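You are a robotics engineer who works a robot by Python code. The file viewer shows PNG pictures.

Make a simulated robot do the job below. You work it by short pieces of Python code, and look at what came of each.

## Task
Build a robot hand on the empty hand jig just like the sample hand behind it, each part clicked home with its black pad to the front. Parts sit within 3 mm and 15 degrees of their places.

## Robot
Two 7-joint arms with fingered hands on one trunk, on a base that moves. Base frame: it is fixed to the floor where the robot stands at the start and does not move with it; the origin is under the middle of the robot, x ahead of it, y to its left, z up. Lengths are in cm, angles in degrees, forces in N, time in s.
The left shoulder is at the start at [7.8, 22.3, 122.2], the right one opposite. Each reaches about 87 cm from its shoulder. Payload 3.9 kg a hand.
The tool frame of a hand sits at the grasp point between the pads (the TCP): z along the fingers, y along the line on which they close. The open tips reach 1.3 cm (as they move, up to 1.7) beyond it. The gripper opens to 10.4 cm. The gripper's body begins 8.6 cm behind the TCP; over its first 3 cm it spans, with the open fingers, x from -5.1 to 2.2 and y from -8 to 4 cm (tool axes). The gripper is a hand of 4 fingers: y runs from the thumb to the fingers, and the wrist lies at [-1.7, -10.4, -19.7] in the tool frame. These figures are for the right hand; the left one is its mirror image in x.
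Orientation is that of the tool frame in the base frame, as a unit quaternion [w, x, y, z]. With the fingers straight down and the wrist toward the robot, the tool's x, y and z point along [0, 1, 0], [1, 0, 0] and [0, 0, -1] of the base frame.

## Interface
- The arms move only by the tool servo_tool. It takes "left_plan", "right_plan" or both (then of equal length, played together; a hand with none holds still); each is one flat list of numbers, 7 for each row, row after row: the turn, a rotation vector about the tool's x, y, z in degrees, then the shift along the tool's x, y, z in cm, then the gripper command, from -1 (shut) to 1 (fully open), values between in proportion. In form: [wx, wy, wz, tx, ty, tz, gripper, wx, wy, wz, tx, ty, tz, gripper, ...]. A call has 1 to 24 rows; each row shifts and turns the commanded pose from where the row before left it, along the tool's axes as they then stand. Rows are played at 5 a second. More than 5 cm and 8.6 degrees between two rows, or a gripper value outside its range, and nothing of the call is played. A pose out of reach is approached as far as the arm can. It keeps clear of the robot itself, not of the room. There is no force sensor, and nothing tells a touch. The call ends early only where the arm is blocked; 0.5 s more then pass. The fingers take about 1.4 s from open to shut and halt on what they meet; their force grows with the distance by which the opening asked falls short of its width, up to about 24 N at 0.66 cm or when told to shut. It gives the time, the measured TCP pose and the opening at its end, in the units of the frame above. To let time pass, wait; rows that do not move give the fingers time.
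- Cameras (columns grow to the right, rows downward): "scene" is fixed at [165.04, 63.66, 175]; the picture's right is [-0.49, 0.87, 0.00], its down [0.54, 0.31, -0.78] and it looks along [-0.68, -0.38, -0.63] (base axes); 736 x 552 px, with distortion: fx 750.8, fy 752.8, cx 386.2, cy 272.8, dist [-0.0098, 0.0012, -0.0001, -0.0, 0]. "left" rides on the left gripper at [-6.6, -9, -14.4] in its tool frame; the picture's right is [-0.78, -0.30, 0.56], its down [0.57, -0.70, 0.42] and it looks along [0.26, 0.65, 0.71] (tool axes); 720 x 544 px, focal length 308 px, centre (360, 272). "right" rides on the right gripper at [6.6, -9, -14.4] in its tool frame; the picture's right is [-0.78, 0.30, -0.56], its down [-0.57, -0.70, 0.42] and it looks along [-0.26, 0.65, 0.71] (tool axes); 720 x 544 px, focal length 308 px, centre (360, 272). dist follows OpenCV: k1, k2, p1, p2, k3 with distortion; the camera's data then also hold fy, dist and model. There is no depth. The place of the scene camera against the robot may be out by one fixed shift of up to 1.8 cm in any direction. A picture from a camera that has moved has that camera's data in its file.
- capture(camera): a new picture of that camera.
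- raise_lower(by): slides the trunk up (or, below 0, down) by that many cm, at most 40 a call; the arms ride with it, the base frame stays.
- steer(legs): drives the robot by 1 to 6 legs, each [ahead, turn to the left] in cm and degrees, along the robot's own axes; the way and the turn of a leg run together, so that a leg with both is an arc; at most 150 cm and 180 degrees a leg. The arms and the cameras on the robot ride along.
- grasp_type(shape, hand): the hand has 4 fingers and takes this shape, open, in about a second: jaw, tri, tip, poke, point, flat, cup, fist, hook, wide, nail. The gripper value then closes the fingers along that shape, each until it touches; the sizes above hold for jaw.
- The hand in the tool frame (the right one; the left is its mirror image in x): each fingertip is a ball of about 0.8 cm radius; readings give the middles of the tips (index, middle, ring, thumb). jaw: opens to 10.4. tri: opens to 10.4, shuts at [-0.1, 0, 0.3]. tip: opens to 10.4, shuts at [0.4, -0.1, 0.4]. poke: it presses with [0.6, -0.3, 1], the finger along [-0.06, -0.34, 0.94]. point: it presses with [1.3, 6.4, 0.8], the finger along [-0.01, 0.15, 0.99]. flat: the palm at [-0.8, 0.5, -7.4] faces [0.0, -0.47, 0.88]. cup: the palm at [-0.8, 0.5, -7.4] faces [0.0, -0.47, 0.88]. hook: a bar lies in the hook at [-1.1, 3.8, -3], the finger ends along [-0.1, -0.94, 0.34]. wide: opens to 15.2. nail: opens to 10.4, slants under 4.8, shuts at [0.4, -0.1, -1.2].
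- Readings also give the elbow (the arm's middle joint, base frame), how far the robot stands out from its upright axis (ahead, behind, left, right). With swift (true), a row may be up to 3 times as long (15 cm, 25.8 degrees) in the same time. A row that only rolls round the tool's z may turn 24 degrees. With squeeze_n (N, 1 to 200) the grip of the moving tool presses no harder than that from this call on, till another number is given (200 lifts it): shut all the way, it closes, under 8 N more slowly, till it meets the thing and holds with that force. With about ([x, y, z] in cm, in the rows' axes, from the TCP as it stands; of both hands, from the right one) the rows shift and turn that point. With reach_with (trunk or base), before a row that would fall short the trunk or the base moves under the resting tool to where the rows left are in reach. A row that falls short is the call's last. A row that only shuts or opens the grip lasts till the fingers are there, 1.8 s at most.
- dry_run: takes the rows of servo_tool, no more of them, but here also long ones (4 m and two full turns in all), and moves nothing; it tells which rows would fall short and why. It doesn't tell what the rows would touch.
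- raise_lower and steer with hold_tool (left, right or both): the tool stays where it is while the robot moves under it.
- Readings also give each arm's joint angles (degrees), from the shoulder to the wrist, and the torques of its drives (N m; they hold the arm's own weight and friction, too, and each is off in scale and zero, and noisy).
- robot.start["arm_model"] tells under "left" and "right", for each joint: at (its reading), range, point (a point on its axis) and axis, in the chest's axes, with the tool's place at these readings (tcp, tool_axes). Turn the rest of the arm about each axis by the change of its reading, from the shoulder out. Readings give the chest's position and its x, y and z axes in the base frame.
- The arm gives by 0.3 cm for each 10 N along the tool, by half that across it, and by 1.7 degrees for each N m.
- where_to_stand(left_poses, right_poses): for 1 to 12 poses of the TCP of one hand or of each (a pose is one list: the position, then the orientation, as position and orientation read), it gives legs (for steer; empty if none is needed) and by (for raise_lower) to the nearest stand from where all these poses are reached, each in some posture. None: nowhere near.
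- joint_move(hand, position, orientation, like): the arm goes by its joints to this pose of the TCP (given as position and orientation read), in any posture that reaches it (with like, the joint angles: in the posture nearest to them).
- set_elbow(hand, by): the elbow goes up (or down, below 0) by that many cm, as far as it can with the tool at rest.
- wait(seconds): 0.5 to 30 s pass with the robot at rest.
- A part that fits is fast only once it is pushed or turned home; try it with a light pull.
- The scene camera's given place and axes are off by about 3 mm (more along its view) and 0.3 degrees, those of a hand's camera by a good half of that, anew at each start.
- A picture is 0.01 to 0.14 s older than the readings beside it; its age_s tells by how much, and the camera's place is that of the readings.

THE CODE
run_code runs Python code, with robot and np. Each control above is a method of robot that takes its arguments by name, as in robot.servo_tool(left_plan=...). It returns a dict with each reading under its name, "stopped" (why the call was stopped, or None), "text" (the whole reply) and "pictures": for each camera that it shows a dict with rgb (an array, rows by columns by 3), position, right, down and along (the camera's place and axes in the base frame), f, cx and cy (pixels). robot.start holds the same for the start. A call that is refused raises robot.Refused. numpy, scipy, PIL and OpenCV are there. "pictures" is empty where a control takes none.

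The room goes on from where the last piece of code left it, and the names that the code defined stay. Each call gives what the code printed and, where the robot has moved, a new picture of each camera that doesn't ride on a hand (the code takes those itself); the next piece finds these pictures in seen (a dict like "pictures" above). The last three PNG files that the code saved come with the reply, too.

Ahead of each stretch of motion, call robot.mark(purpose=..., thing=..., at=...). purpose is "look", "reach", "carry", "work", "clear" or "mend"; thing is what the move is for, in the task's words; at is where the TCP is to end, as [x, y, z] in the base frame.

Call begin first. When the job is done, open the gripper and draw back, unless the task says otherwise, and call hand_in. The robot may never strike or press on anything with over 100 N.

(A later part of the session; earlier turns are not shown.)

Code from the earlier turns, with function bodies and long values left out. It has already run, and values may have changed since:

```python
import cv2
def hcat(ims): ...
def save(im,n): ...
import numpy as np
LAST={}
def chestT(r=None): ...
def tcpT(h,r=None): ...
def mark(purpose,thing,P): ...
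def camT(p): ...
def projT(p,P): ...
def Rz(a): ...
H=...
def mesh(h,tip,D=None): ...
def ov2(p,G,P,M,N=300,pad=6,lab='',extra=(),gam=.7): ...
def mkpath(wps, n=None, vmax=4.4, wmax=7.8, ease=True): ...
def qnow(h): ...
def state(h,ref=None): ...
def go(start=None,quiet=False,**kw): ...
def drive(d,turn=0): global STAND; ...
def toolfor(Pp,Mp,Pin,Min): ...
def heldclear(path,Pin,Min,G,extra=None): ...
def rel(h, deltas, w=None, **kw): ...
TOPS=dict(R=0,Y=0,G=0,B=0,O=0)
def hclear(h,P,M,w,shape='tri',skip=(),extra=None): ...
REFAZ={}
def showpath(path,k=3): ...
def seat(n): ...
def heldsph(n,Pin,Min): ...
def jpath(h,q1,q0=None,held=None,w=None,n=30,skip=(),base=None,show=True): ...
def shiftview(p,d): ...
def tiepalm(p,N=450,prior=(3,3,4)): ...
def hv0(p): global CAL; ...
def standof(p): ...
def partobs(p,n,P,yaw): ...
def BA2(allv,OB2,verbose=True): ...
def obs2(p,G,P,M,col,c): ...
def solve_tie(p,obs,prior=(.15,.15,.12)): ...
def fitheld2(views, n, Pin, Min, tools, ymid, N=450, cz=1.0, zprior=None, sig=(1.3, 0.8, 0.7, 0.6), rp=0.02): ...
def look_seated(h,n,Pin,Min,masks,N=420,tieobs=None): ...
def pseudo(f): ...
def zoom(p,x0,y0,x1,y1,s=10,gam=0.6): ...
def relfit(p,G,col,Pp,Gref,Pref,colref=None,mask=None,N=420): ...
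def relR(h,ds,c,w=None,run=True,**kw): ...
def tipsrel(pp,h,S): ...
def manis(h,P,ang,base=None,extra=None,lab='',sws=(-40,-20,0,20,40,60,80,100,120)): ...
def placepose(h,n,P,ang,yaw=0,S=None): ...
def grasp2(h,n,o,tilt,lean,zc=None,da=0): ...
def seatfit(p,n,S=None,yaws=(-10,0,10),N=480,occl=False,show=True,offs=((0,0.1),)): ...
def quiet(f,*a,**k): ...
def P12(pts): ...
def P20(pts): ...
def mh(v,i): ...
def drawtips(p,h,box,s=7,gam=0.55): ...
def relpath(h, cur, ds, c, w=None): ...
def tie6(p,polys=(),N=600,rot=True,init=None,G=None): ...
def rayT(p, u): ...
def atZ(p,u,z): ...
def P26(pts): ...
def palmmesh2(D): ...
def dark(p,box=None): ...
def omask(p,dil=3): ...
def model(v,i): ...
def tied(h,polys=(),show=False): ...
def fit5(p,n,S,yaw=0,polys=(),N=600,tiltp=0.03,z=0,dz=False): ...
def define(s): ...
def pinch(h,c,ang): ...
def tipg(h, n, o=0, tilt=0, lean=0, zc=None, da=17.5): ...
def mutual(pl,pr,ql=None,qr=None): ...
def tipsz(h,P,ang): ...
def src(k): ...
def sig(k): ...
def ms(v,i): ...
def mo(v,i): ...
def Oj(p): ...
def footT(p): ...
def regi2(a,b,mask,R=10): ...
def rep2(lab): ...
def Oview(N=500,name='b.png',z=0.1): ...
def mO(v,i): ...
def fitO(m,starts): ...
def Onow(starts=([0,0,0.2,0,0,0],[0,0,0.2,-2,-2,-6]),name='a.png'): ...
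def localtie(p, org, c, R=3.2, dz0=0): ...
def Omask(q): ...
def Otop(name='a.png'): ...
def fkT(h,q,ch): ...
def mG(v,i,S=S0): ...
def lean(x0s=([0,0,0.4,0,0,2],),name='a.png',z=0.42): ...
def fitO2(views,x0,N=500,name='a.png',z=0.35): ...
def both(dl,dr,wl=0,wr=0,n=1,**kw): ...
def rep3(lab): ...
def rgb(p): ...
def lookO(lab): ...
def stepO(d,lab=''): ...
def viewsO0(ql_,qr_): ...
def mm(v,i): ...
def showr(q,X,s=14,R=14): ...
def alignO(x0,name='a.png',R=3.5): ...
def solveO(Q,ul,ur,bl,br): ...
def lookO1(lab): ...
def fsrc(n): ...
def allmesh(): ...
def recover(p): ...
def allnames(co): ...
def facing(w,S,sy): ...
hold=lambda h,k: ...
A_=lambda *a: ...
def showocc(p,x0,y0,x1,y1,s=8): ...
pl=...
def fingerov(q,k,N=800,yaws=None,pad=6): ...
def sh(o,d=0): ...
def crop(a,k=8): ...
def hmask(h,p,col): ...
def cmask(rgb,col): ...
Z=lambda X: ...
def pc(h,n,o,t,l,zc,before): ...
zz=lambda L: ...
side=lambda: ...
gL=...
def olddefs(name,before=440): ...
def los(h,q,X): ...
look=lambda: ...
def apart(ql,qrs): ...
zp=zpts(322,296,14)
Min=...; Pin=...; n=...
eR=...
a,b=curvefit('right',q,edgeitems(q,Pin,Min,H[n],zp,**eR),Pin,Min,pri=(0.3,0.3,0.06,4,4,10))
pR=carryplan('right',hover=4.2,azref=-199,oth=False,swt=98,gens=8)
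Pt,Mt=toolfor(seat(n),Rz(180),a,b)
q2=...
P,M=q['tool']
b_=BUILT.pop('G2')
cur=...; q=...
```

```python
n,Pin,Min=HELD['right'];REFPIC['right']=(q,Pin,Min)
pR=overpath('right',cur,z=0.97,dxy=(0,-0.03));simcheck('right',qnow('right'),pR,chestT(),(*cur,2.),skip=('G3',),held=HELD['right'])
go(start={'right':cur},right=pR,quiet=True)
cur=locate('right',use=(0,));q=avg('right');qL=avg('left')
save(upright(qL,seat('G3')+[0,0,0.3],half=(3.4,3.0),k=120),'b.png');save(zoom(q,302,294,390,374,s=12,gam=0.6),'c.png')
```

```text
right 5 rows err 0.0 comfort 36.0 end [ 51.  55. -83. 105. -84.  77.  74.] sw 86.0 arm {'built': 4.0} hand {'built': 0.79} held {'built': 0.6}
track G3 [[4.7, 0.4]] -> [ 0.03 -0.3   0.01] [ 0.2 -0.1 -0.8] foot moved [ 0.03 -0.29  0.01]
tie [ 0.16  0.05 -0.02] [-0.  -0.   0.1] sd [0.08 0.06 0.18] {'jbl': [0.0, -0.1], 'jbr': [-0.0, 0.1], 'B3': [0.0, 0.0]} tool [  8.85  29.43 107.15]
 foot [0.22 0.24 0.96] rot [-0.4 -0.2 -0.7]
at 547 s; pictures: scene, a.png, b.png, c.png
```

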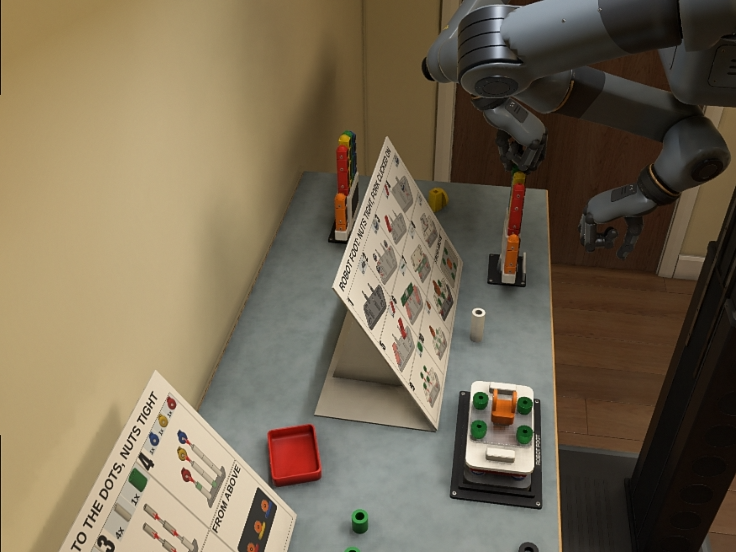

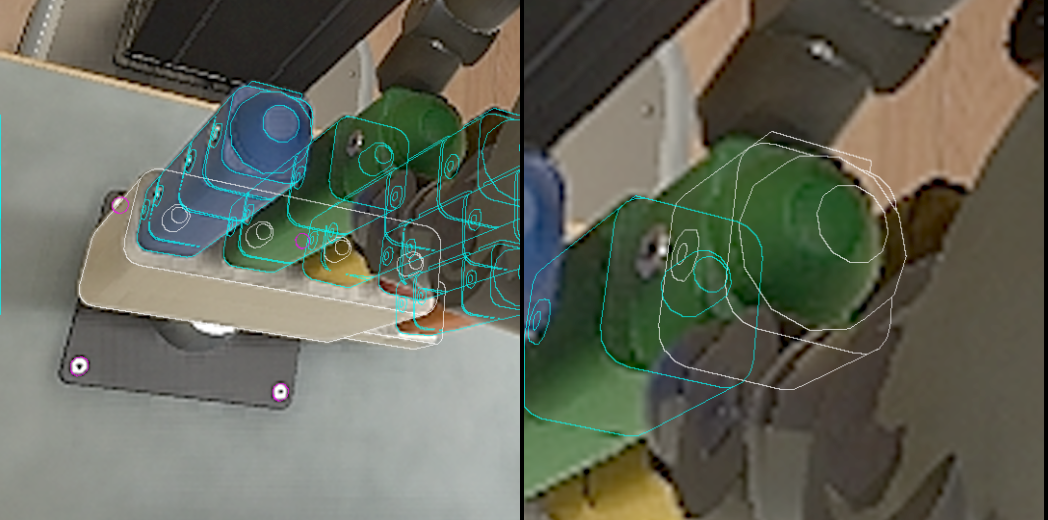

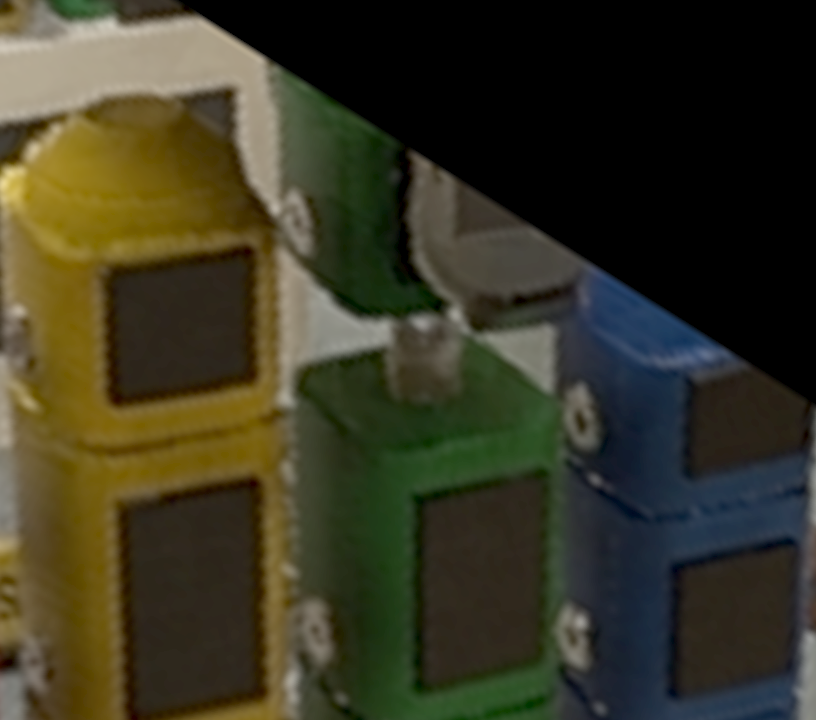

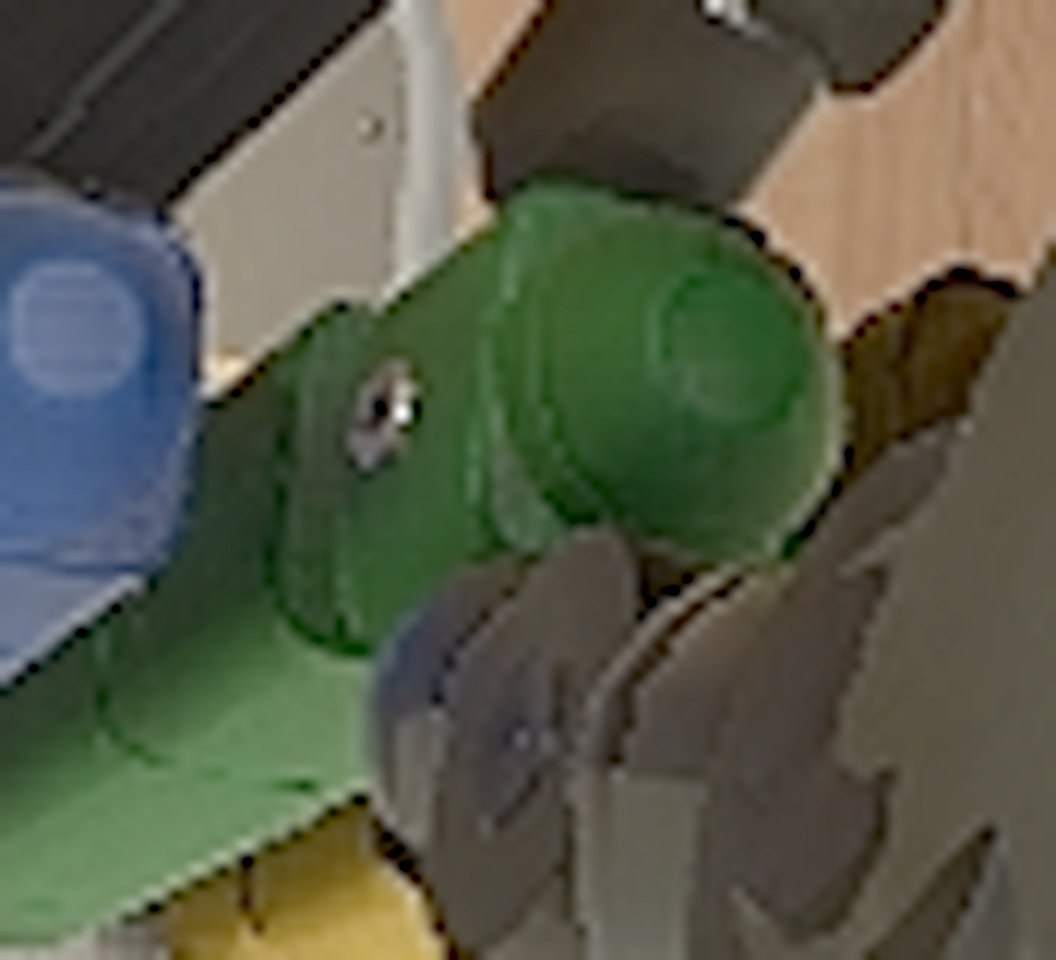

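```python
HELD['right']=('G3',REFPIC['right'][1],REFPIC['right'][2])
for n in ['enter','rel','locate','force','seam','leave','relfit']:
    print(fsrc(n)); print('-----')
```

```text
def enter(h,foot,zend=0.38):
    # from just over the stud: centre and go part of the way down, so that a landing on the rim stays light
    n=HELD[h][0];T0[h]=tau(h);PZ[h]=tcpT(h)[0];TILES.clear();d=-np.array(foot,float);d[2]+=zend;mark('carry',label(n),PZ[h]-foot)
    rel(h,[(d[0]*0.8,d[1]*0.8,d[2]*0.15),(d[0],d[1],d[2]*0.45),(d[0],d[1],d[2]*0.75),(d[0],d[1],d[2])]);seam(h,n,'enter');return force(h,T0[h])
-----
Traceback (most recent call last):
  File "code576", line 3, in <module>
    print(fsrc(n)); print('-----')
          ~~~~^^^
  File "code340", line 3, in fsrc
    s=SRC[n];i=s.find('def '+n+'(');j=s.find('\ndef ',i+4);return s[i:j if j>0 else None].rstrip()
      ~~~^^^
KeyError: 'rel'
at 547 s; pictures: none, as the robot has not moved
```

```python
import inspect
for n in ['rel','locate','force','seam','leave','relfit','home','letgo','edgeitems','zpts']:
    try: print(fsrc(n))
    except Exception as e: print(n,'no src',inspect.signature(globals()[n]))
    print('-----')
```

```text
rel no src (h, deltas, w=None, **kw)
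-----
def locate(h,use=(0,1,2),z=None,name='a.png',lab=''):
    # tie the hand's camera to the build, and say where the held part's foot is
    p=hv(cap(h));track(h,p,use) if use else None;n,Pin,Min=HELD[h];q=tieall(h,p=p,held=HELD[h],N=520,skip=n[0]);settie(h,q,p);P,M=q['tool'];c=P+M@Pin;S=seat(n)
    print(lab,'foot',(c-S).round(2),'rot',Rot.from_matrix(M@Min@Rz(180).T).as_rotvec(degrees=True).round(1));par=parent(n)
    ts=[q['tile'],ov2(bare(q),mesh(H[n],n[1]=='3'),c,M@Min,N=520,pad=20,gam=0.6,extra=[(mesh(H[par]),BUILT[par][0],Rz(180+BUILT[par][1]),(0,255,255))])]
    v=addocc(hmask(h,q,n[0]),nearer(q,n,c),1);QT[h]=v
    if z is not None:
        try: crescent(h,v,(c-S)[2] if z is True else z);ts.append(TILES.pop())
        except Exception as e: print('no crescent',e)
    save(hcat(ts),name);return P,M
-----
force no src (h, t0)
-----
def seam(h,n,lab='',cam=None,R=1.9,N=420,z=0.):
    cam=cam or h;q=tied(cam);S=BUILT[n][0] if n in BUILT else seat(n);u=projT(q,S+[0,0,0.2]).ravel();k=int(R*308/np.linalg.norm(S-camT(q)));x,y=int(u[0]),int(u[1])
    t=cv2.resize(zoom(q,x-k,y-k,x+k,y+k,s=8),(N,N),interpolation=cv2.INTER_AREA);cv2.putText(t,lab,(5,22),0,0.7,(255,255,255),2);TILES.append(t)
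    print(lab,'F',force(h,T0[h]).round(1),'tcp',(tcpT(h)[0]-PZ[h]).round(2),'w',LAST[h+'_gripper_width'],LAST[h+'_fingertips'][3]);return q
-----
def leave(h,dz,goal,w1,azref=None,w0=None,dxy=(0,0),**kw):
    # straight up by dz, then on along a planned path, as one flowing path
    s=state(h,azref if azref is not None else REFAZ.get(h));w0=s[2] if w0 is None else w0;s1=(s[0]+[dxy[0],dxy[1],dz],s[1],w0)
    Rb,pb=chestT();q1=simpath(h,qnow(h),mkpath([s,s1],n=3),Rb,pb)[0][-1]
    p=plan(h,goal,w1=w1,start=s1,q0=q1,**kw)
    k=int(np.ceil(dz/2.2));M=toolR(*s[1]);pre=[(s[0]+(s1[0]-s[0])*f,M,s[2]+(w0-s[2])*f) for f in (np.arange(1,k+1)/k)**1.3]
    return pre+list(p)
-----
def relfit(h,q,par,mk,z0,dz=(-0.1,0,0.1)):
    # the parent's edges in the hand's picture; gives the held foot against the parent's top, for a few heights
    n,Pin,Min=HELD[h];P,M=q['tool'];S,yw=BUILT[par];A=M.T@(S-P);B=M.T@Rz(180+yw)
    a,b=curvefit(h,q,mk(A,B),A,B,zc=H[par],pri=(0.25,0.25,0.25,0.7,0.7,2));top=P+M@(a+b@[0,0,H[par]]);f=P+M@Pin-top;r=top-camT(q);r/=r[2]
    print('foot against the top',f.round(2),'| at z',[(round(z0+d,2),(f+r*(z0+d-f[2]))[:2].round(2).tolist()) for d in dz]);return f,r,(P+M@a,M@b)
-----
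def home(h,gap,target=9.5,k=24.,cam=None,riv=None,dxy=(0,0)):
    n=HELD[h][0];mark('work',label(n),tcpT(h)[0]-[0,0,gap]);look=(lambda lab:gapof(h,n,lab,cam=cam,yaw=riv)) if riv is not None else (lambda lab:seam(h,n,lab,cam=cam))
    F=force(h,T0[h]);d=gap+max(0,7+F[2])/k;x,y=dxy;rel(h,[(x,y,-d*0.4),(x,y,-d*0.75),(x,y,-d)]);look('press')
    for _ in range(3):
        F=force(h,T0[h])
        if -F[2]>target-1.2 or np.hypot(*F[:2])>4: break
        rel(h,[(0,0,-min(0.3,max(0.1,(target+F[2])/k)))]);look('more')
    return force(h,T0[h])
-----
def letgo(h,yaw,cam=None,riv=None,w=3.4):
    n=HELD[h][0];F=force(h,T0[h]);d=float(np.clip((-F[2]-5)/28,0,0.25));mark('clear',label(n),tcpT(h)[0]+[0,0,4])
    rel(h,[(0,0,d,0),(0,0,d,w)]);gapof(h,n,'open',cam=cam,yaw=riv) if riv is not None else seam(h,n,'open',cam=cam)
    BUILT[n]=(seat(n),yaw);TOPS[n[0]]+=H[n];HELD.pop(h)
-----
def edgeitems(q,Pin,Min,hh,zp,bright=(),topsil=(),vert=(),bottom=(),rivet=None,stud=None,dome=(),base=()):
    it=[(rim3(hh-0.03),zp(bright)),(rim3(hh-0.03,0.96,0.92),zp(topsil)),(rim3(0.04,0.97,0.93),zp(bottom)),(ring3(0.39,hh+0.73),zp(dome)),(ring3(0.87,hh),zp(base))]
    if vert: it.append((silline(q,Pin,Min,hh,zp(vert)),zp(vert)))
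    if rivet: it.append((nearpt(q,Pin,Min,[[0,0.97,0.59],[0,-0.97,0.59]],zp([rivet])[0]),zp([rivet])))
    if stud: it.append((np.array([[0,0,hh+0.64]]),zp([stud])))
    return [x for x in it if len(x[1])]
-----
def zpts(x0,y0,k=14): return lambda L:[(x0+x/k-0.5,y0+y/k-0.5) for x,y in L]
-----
at 547 s; pictures: none, as the robot has not moved
```

```python
P,M=locate('right',use=(),lab='G3')
ql=avg('left')
save(upright(ql,np.r_[8.33,32,101.],half=(8,7.5),k=62),'b.png')
print(seat('G3'),tcpT('right')[0], LAST['right_gripper_width'])
```

```text
tie [ 0.16  0.05 -0.02] [-0.  -0.   0.1] sd [0.08 0.06 0.18] {'jbl': [0.0, -0.1], 'jbr': [-0.0, 0.1], 'B3': [0.0, 0.0]} tool [  8.85  29.44 107.15]
G3 foot [ 0.25 -0.05  0.95] rot [-0.2 -0.2  0.1]
[  8.33  29.23 104.82] [  8.72  29.4  107.18] 1.97
at 547 s; pictures: a.png, b.png
```

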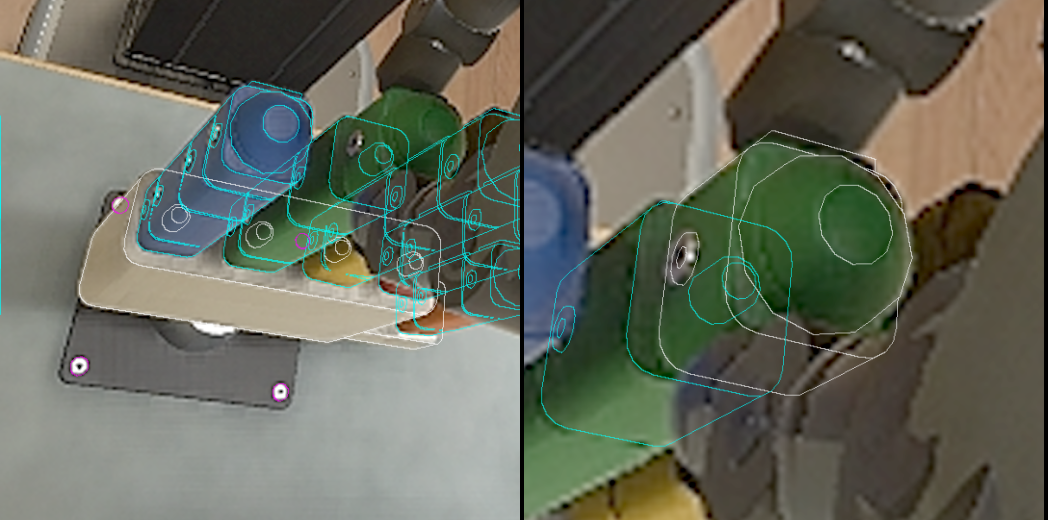

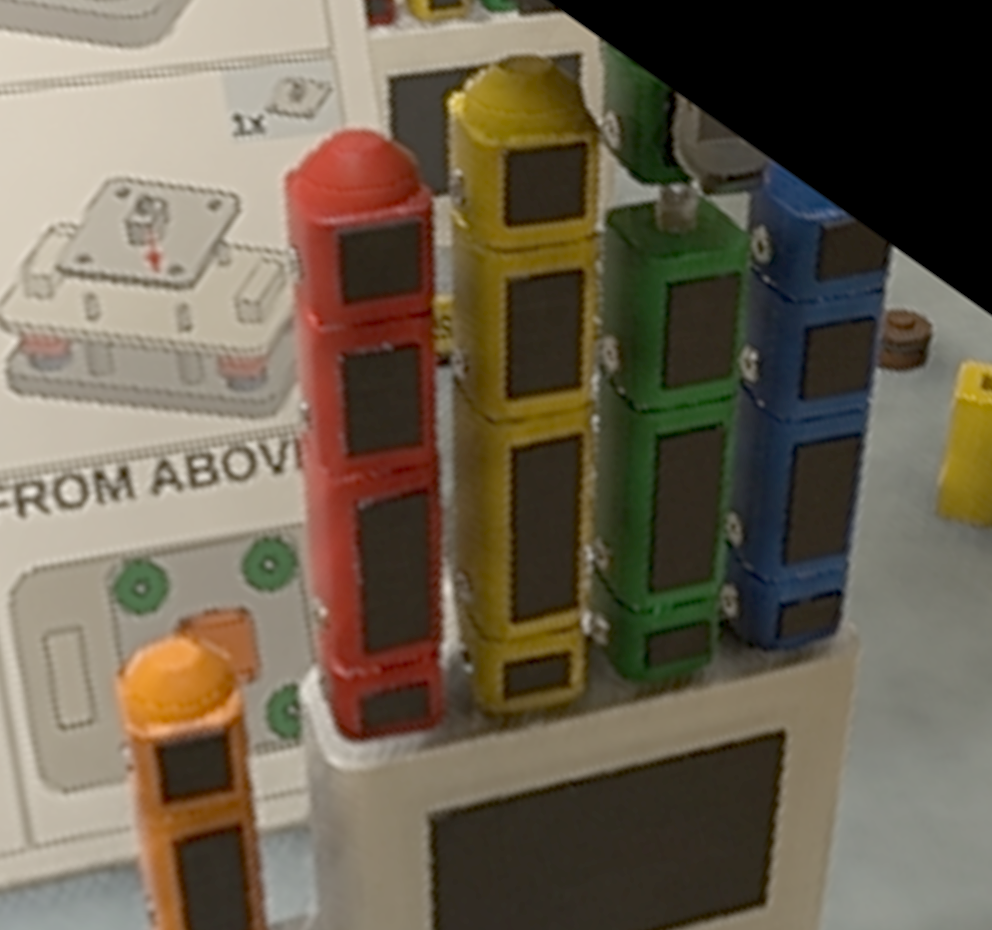

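```python
F=enter('right',np.r_[0.21,-0.05,0.96],zend=0.38)
ql=avg('left');TILES.append(cv2.resize(upright(ql,np.r_[8.33,30,104.5],half=(3,3),k=70),(420,420)))
save(hcat(TILES),'a.png')
```

```text
enter F [-0.3 -0.4 -1.5] tcp [-0.21 -0.08 -0.56] w 1.97 [0.01, -1.52, 0.2]
at 548 s; pictures: scene, a.png
```

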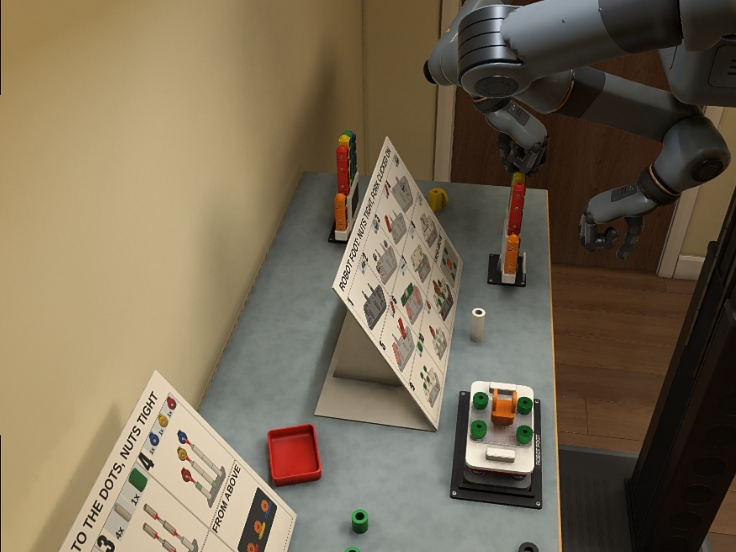

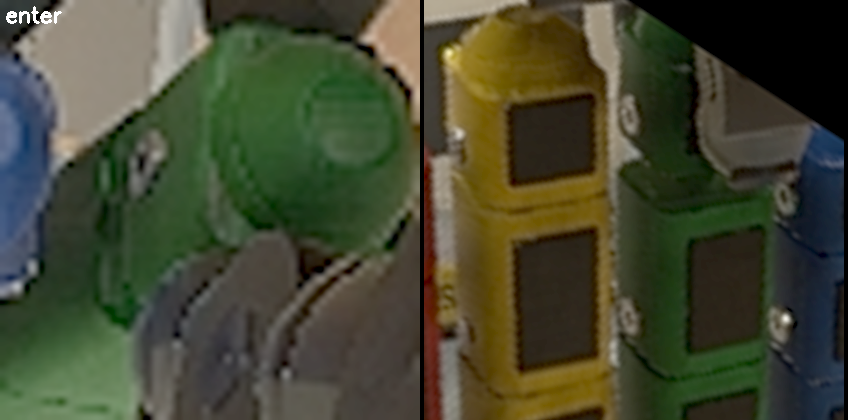

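```python
TILES.clear()
mark('work',label('G3'),tcpT('right')[0]-[0,-0.1,0.45])
rel('right',[(0,0.08,-0.12),(0,0.1,-0.3),(0,0.1,-0.45)]);seam('right','G3','press')
ql=avg('left');TILES.append(cv2.resize(upright(ql,np.r_[8.33,30,104.5],half=(3,3),k=70),(420,420)))
save(hcat(TILES),'a.png')
```

```text
press F [-1.2  1.4 -6.7] tcp [-0.35  0.09 -0.58] w 2.0 [-0.09, -1.45, 0.21]
at 549 s; pictures: scene, a.png
```

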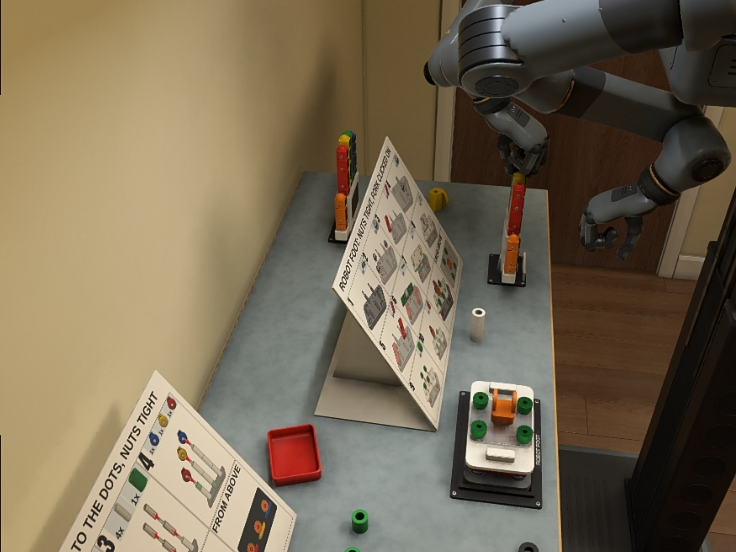

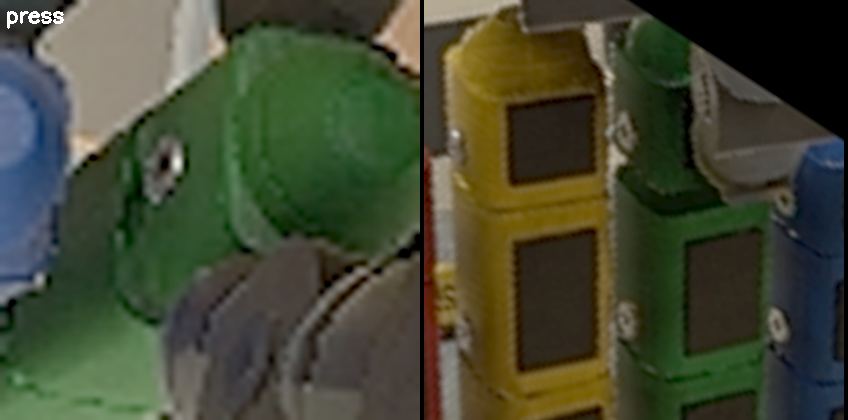

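```python
P,M=locate('right',use=(),lab='G3')
q=avg('right');ql=avg('left')
u=projT(ql,seat('G3')+[0,0,0.3]).ravel();print(u,camT(ql),camT(q))
x,y=int(u[0]),int(u[1])
save(hcat([zoom(q,302,294,302+62,294+62,12,0.6),zoom(ql,x-31,y-31,x+31,y+31,12,0.6)]),'b.png')
print(LAST['right_fingertips'])
```

```text
tie [ 0.13 -0.04 -0.06] [-0.  0. -0.] sd [0.07 0.06 0.18] {'jbl': [0.0, 0.0], 'jbr': [-0.0, -0.1], 'B3': [-0.0, 0.0]} tool [  8.51  29.49 106.46]
G3 foot [-0.09 -0.    0.26] rot [-0.3 -0.2  0. ]
[415.27  27.67] [-14.73  39.79 117.18] [ 14.55  21.89 122.3 ]
Traceback (most recent call last):
  File "code581", line 5, in <module>
    save(hcat([zoom(q,302,294,302+62,294+62,12,0.6),zoom(ql,x-31,y-31,x+31,y+31,12,0.6)]),'b.png')
                                                    ~~~~^^^^^^^^^^^^^^^^^^^^^^^^^^^^^^^
  File "code89", line 2, in zoom
    t=cv2.resize(p['rgb'][y0:y1,x0:x1],None,fx=s,fy=s,interpolation=cv2.INTER_CUBIC)
cv2.error: OpenCV(4.12.0) /io/opencv/modules/imgproc/src/resize.cpp:4208: error: (-215:Assertion failed) !ssize.empty() in function 'resize'
at 549 s; pictures: a.png
```

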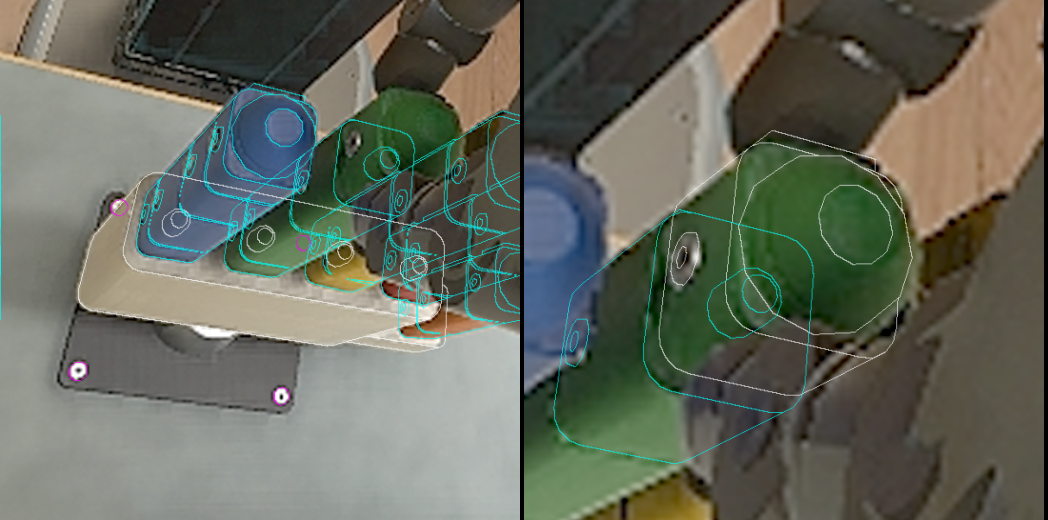

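```python
save(hcat([zoom(q,302,294,302+62,294+62,12,0.6),zoom(ql,x-31,0,x+31,62,12,0.6)]),'b.png')
print(LAST['right_fingertips'])
```

```text
[[0.8, 1.57, 0.32], [-1.08, -0.27, -5.69], [-3.0, -0.37, -6.45], [-0.09, -1.45, 0.21]]
at 549 s; pictures: b.png
```

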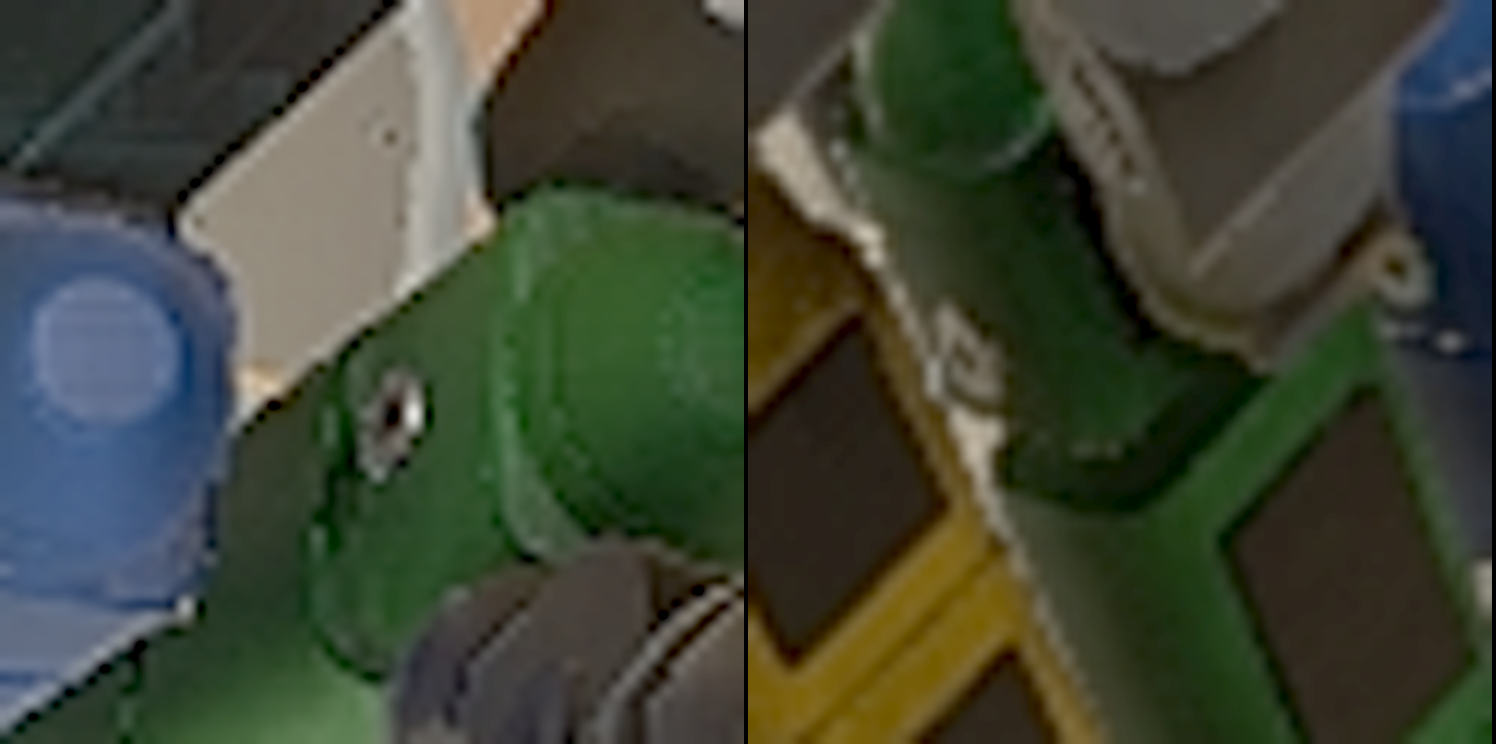

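```python
TILES.clear()
mark('work',label('G3'),tcpT('right')[0]-[0,0,0.3])
rel('right',[(0.04,-0.02,-0.12),(0.06,-0.03,-0.3)]);seam('right','G3','more')
ql=avg('left');TILES.append(cv2.resize(zoom(ql,x-31,0,x+31,62,12,0.6),(420,420),interpolation=cv2.INTER_AREA))
save(hcat(TILES),'a.png')
```

```text
more F [-0.2  1.1 -6. ] tcp [-0.25  0.03 -1.03] w 2.01 [-0.09, -1.45, 0.21]
at 550 s; pictures: scene, a.png
```

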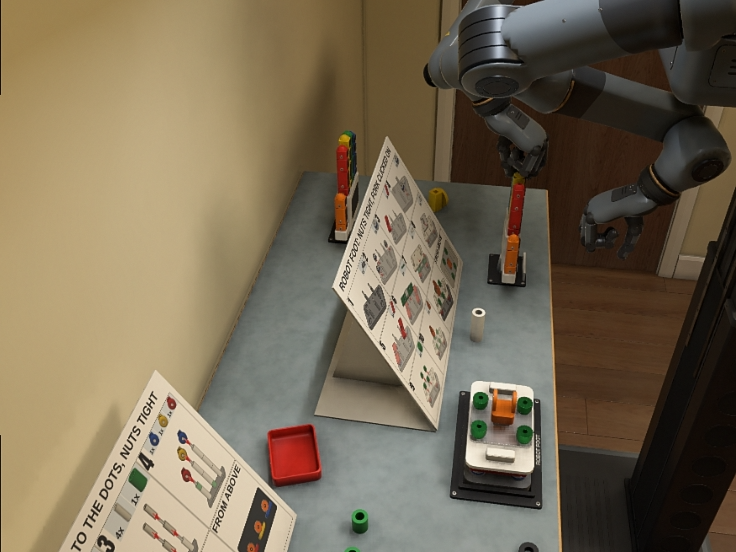

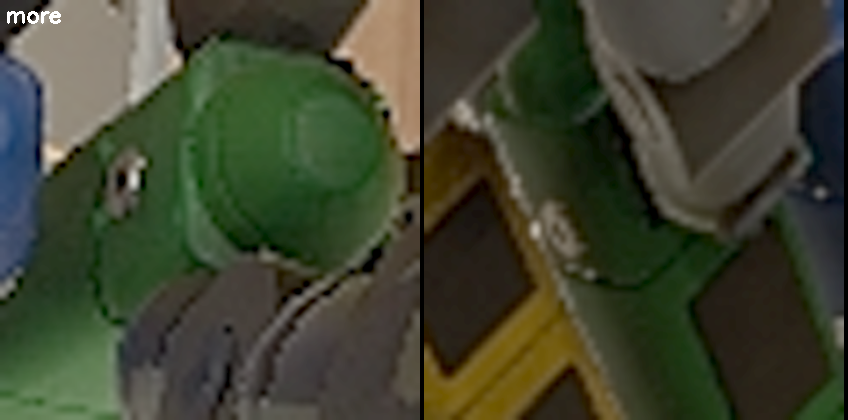

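```python
TILES.clear()
rel('right',[(0,-0.02,-0.2)]);seam('right','G3','home')
ql=avg('left');TILES.append(cv2.resize(zoom(ql,x-31,0,x+31,62,12,0.6),(420,420),interpolation=cv2.INTER_AREA))
save(hcat(TILES),'a.png')
```

```text
home F [ -1.3   1.5 -10.8] tcp [-0.33  0.11 -1.07] w 2.12 [-0.09, -1.45, 0.21]
at 550 s; pictures: scene, a.png
```

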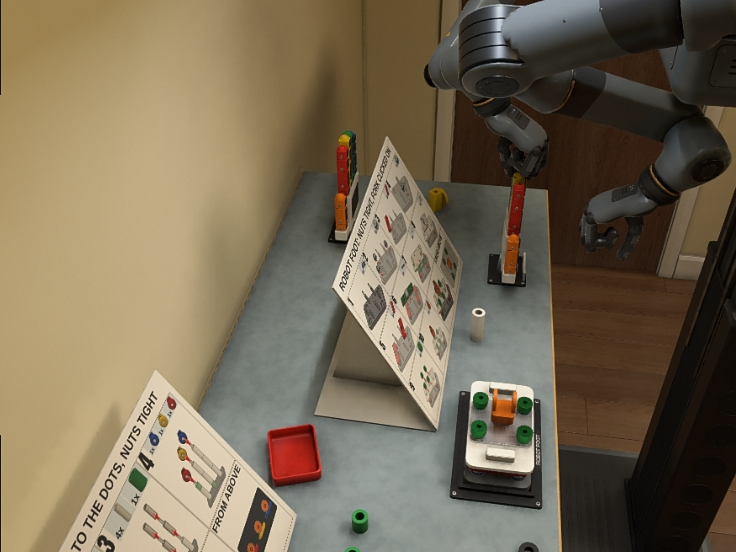

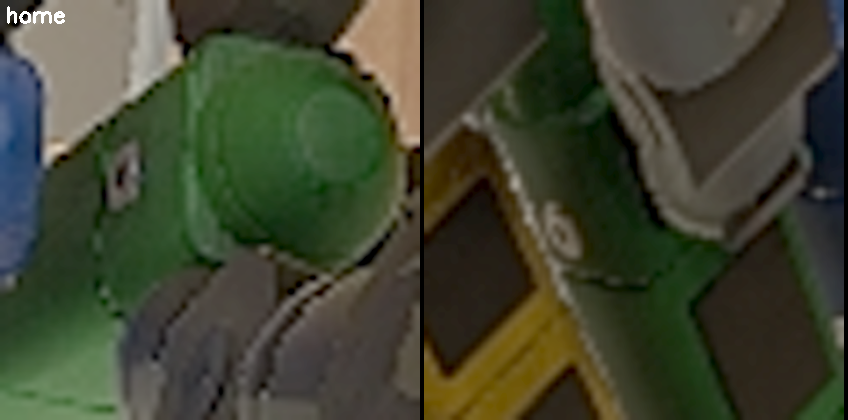

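```python
TILES.clear()
mark('clear',label('G3'),tcpT('right')[0]+[0,0,4])
rel('right',[(0,0,0.35,0),(0,0,0.4,3.0)]);seam('right','G3','open')
BUILT['G3']=(seat('G3'),0.);TOPS['G']+=H['G3'];HELD.pop('right')
ql=avg('left');TILES.append(cv2.resize(zoom(ql,x-31,0,x+31,62,12,0.6),(420,420),interpolation=cv2.INTER_AREA))
save(hcat(TILES),'a.png')
save(upright(ql,np.r_[8.33,32,101.],half=(8,7.5),k=62),'b.png')
print(state('right',-198),state('left',-8))
```

```text
open F [-0.2  0.   0.5] tcp [-0.37  0.06 -1.26] w 2.7 [0.01, -2.26, 0.31]
(array([  8.34,  29.46, 105.92]), array([-197.69,    3.97,    5.17]), 3.0) (array([ -6.  ,  45.08, 102.54]), array([-7.97,  3.94, -0.12]), np.float64(3.3))
at 552 s; pictures: scene, a.png, b.png
```

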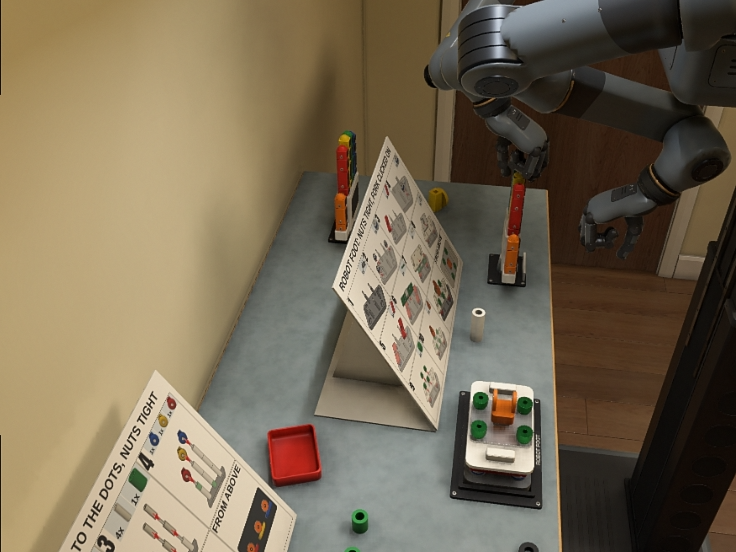

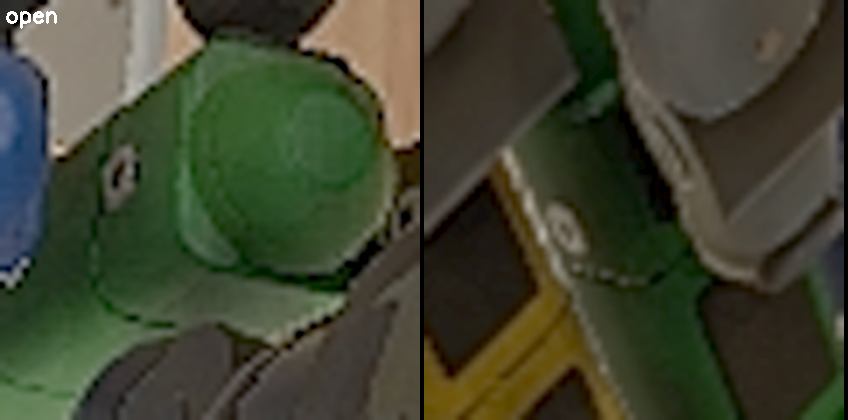

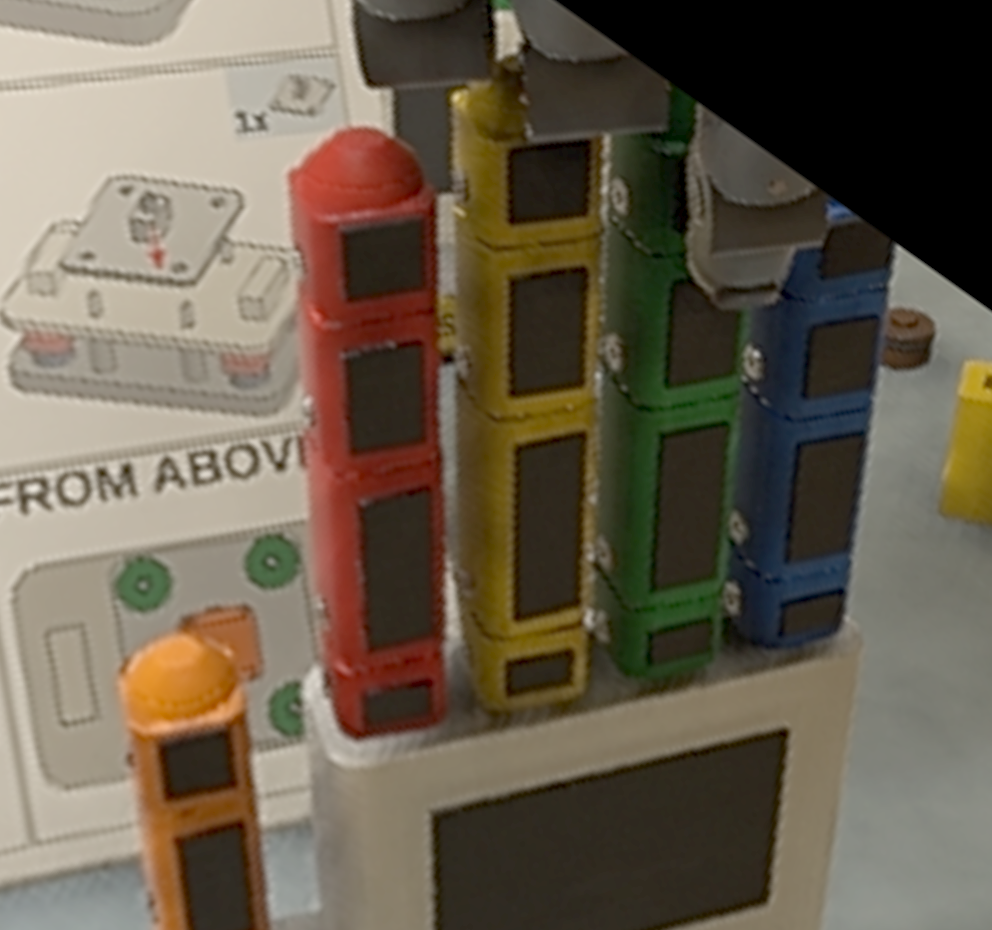

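```python
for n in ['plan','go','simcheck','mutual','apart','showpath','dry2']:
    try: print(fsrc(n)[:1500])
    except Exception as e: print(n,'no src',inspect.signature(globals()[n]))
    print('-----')
print(REFAZ,qnow('right').round(0),qnow('left').round(0))
```

```text
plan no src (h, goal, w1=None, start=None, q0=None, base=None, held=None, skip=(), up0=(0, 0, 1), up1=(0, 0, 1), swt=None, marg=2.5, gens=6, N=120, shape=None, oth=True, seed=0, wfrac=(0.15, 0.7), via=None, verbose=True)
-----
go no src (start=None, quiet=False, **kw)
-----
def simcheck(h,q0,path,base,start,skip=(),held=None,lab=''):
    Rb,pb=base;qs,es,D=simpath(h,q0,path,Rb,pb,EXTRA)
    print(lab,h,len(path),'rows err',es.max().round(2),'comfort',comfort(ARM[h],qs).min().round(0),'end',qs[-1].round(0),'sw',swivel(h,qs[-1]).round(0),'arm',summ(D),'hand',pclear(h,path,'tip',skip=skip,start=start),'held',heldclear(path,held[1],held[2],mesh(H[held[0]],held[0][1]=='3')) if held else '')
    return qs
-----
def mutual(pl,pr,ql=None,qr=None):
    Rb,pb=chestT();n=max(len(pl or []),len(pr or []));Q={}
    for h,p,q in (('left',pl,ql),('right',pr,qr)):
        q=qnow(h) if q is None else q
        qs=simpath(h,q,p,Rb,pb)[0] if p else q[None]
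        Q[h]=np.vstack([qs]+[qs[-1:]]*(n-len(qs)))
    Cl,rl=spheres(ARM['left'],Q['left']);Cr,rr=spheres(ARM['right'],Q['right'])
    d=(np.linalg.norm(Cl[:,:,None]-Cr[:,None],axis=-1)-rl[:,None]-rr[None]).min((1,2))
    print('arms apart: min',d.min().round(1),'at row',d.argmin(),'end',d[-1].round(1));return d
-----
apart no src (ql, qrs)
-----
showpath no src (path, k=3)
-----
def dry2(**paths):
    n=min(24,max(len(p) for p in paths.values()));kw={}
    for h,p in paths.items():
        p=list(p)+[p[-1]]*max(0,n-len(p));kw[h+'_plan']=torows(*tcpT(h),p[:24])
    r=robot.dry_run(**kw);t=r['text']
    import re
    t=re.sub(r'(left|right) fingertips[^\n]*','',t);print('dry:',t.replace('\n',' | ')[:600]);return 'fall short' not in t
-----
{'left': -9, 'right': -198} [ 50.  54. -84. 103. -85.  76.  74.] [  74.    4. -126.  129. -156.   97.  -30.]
at 552 s; pictures: none, as the robot has not moved
```

```python
sR=state('right',-198);sL=state('left',-8)
gR=(np.r_[7.,15.,115.],np.r_[-190.,4.,5.])
pr=leave('right',3.8,gR,8.0,oth=False,wfrac=(0.3,0.95))
showpath(pr,1)
qs=simcheck('right',qnow('right'),pr,chestT(),sR,lab='leave')
gL=(np.r_[-9.5,46.,104.5],sL[1],8.0)
pl=mkpath([sL,gL],n=len(pr))
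ql_=simcheck('left',qnow('left'),pl,chestT(),sL,lab='left')
print(len(pl),len(pr));mutual(pl,pr);dry2(left=pl,right=pr)
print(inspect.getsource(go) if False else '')
```

```text
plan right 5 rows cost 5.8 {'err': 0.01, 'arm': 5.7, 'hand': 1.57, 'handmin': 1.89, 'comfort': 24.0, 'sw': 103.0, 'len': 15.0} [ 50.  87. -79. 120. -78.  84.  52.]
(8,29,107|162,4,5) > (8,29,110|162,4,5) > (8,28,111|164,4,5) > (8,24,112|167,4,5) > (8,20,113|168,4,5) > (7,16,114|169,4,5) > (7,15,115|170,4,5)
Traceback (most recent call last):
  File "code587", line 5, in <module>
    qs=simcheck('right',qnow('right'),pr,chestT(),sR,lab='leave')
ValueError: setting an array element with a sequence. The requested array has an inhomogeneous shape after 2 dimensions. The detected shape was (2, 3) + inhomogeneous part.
at 552 s; pictures: none, as the robot has not moved
```

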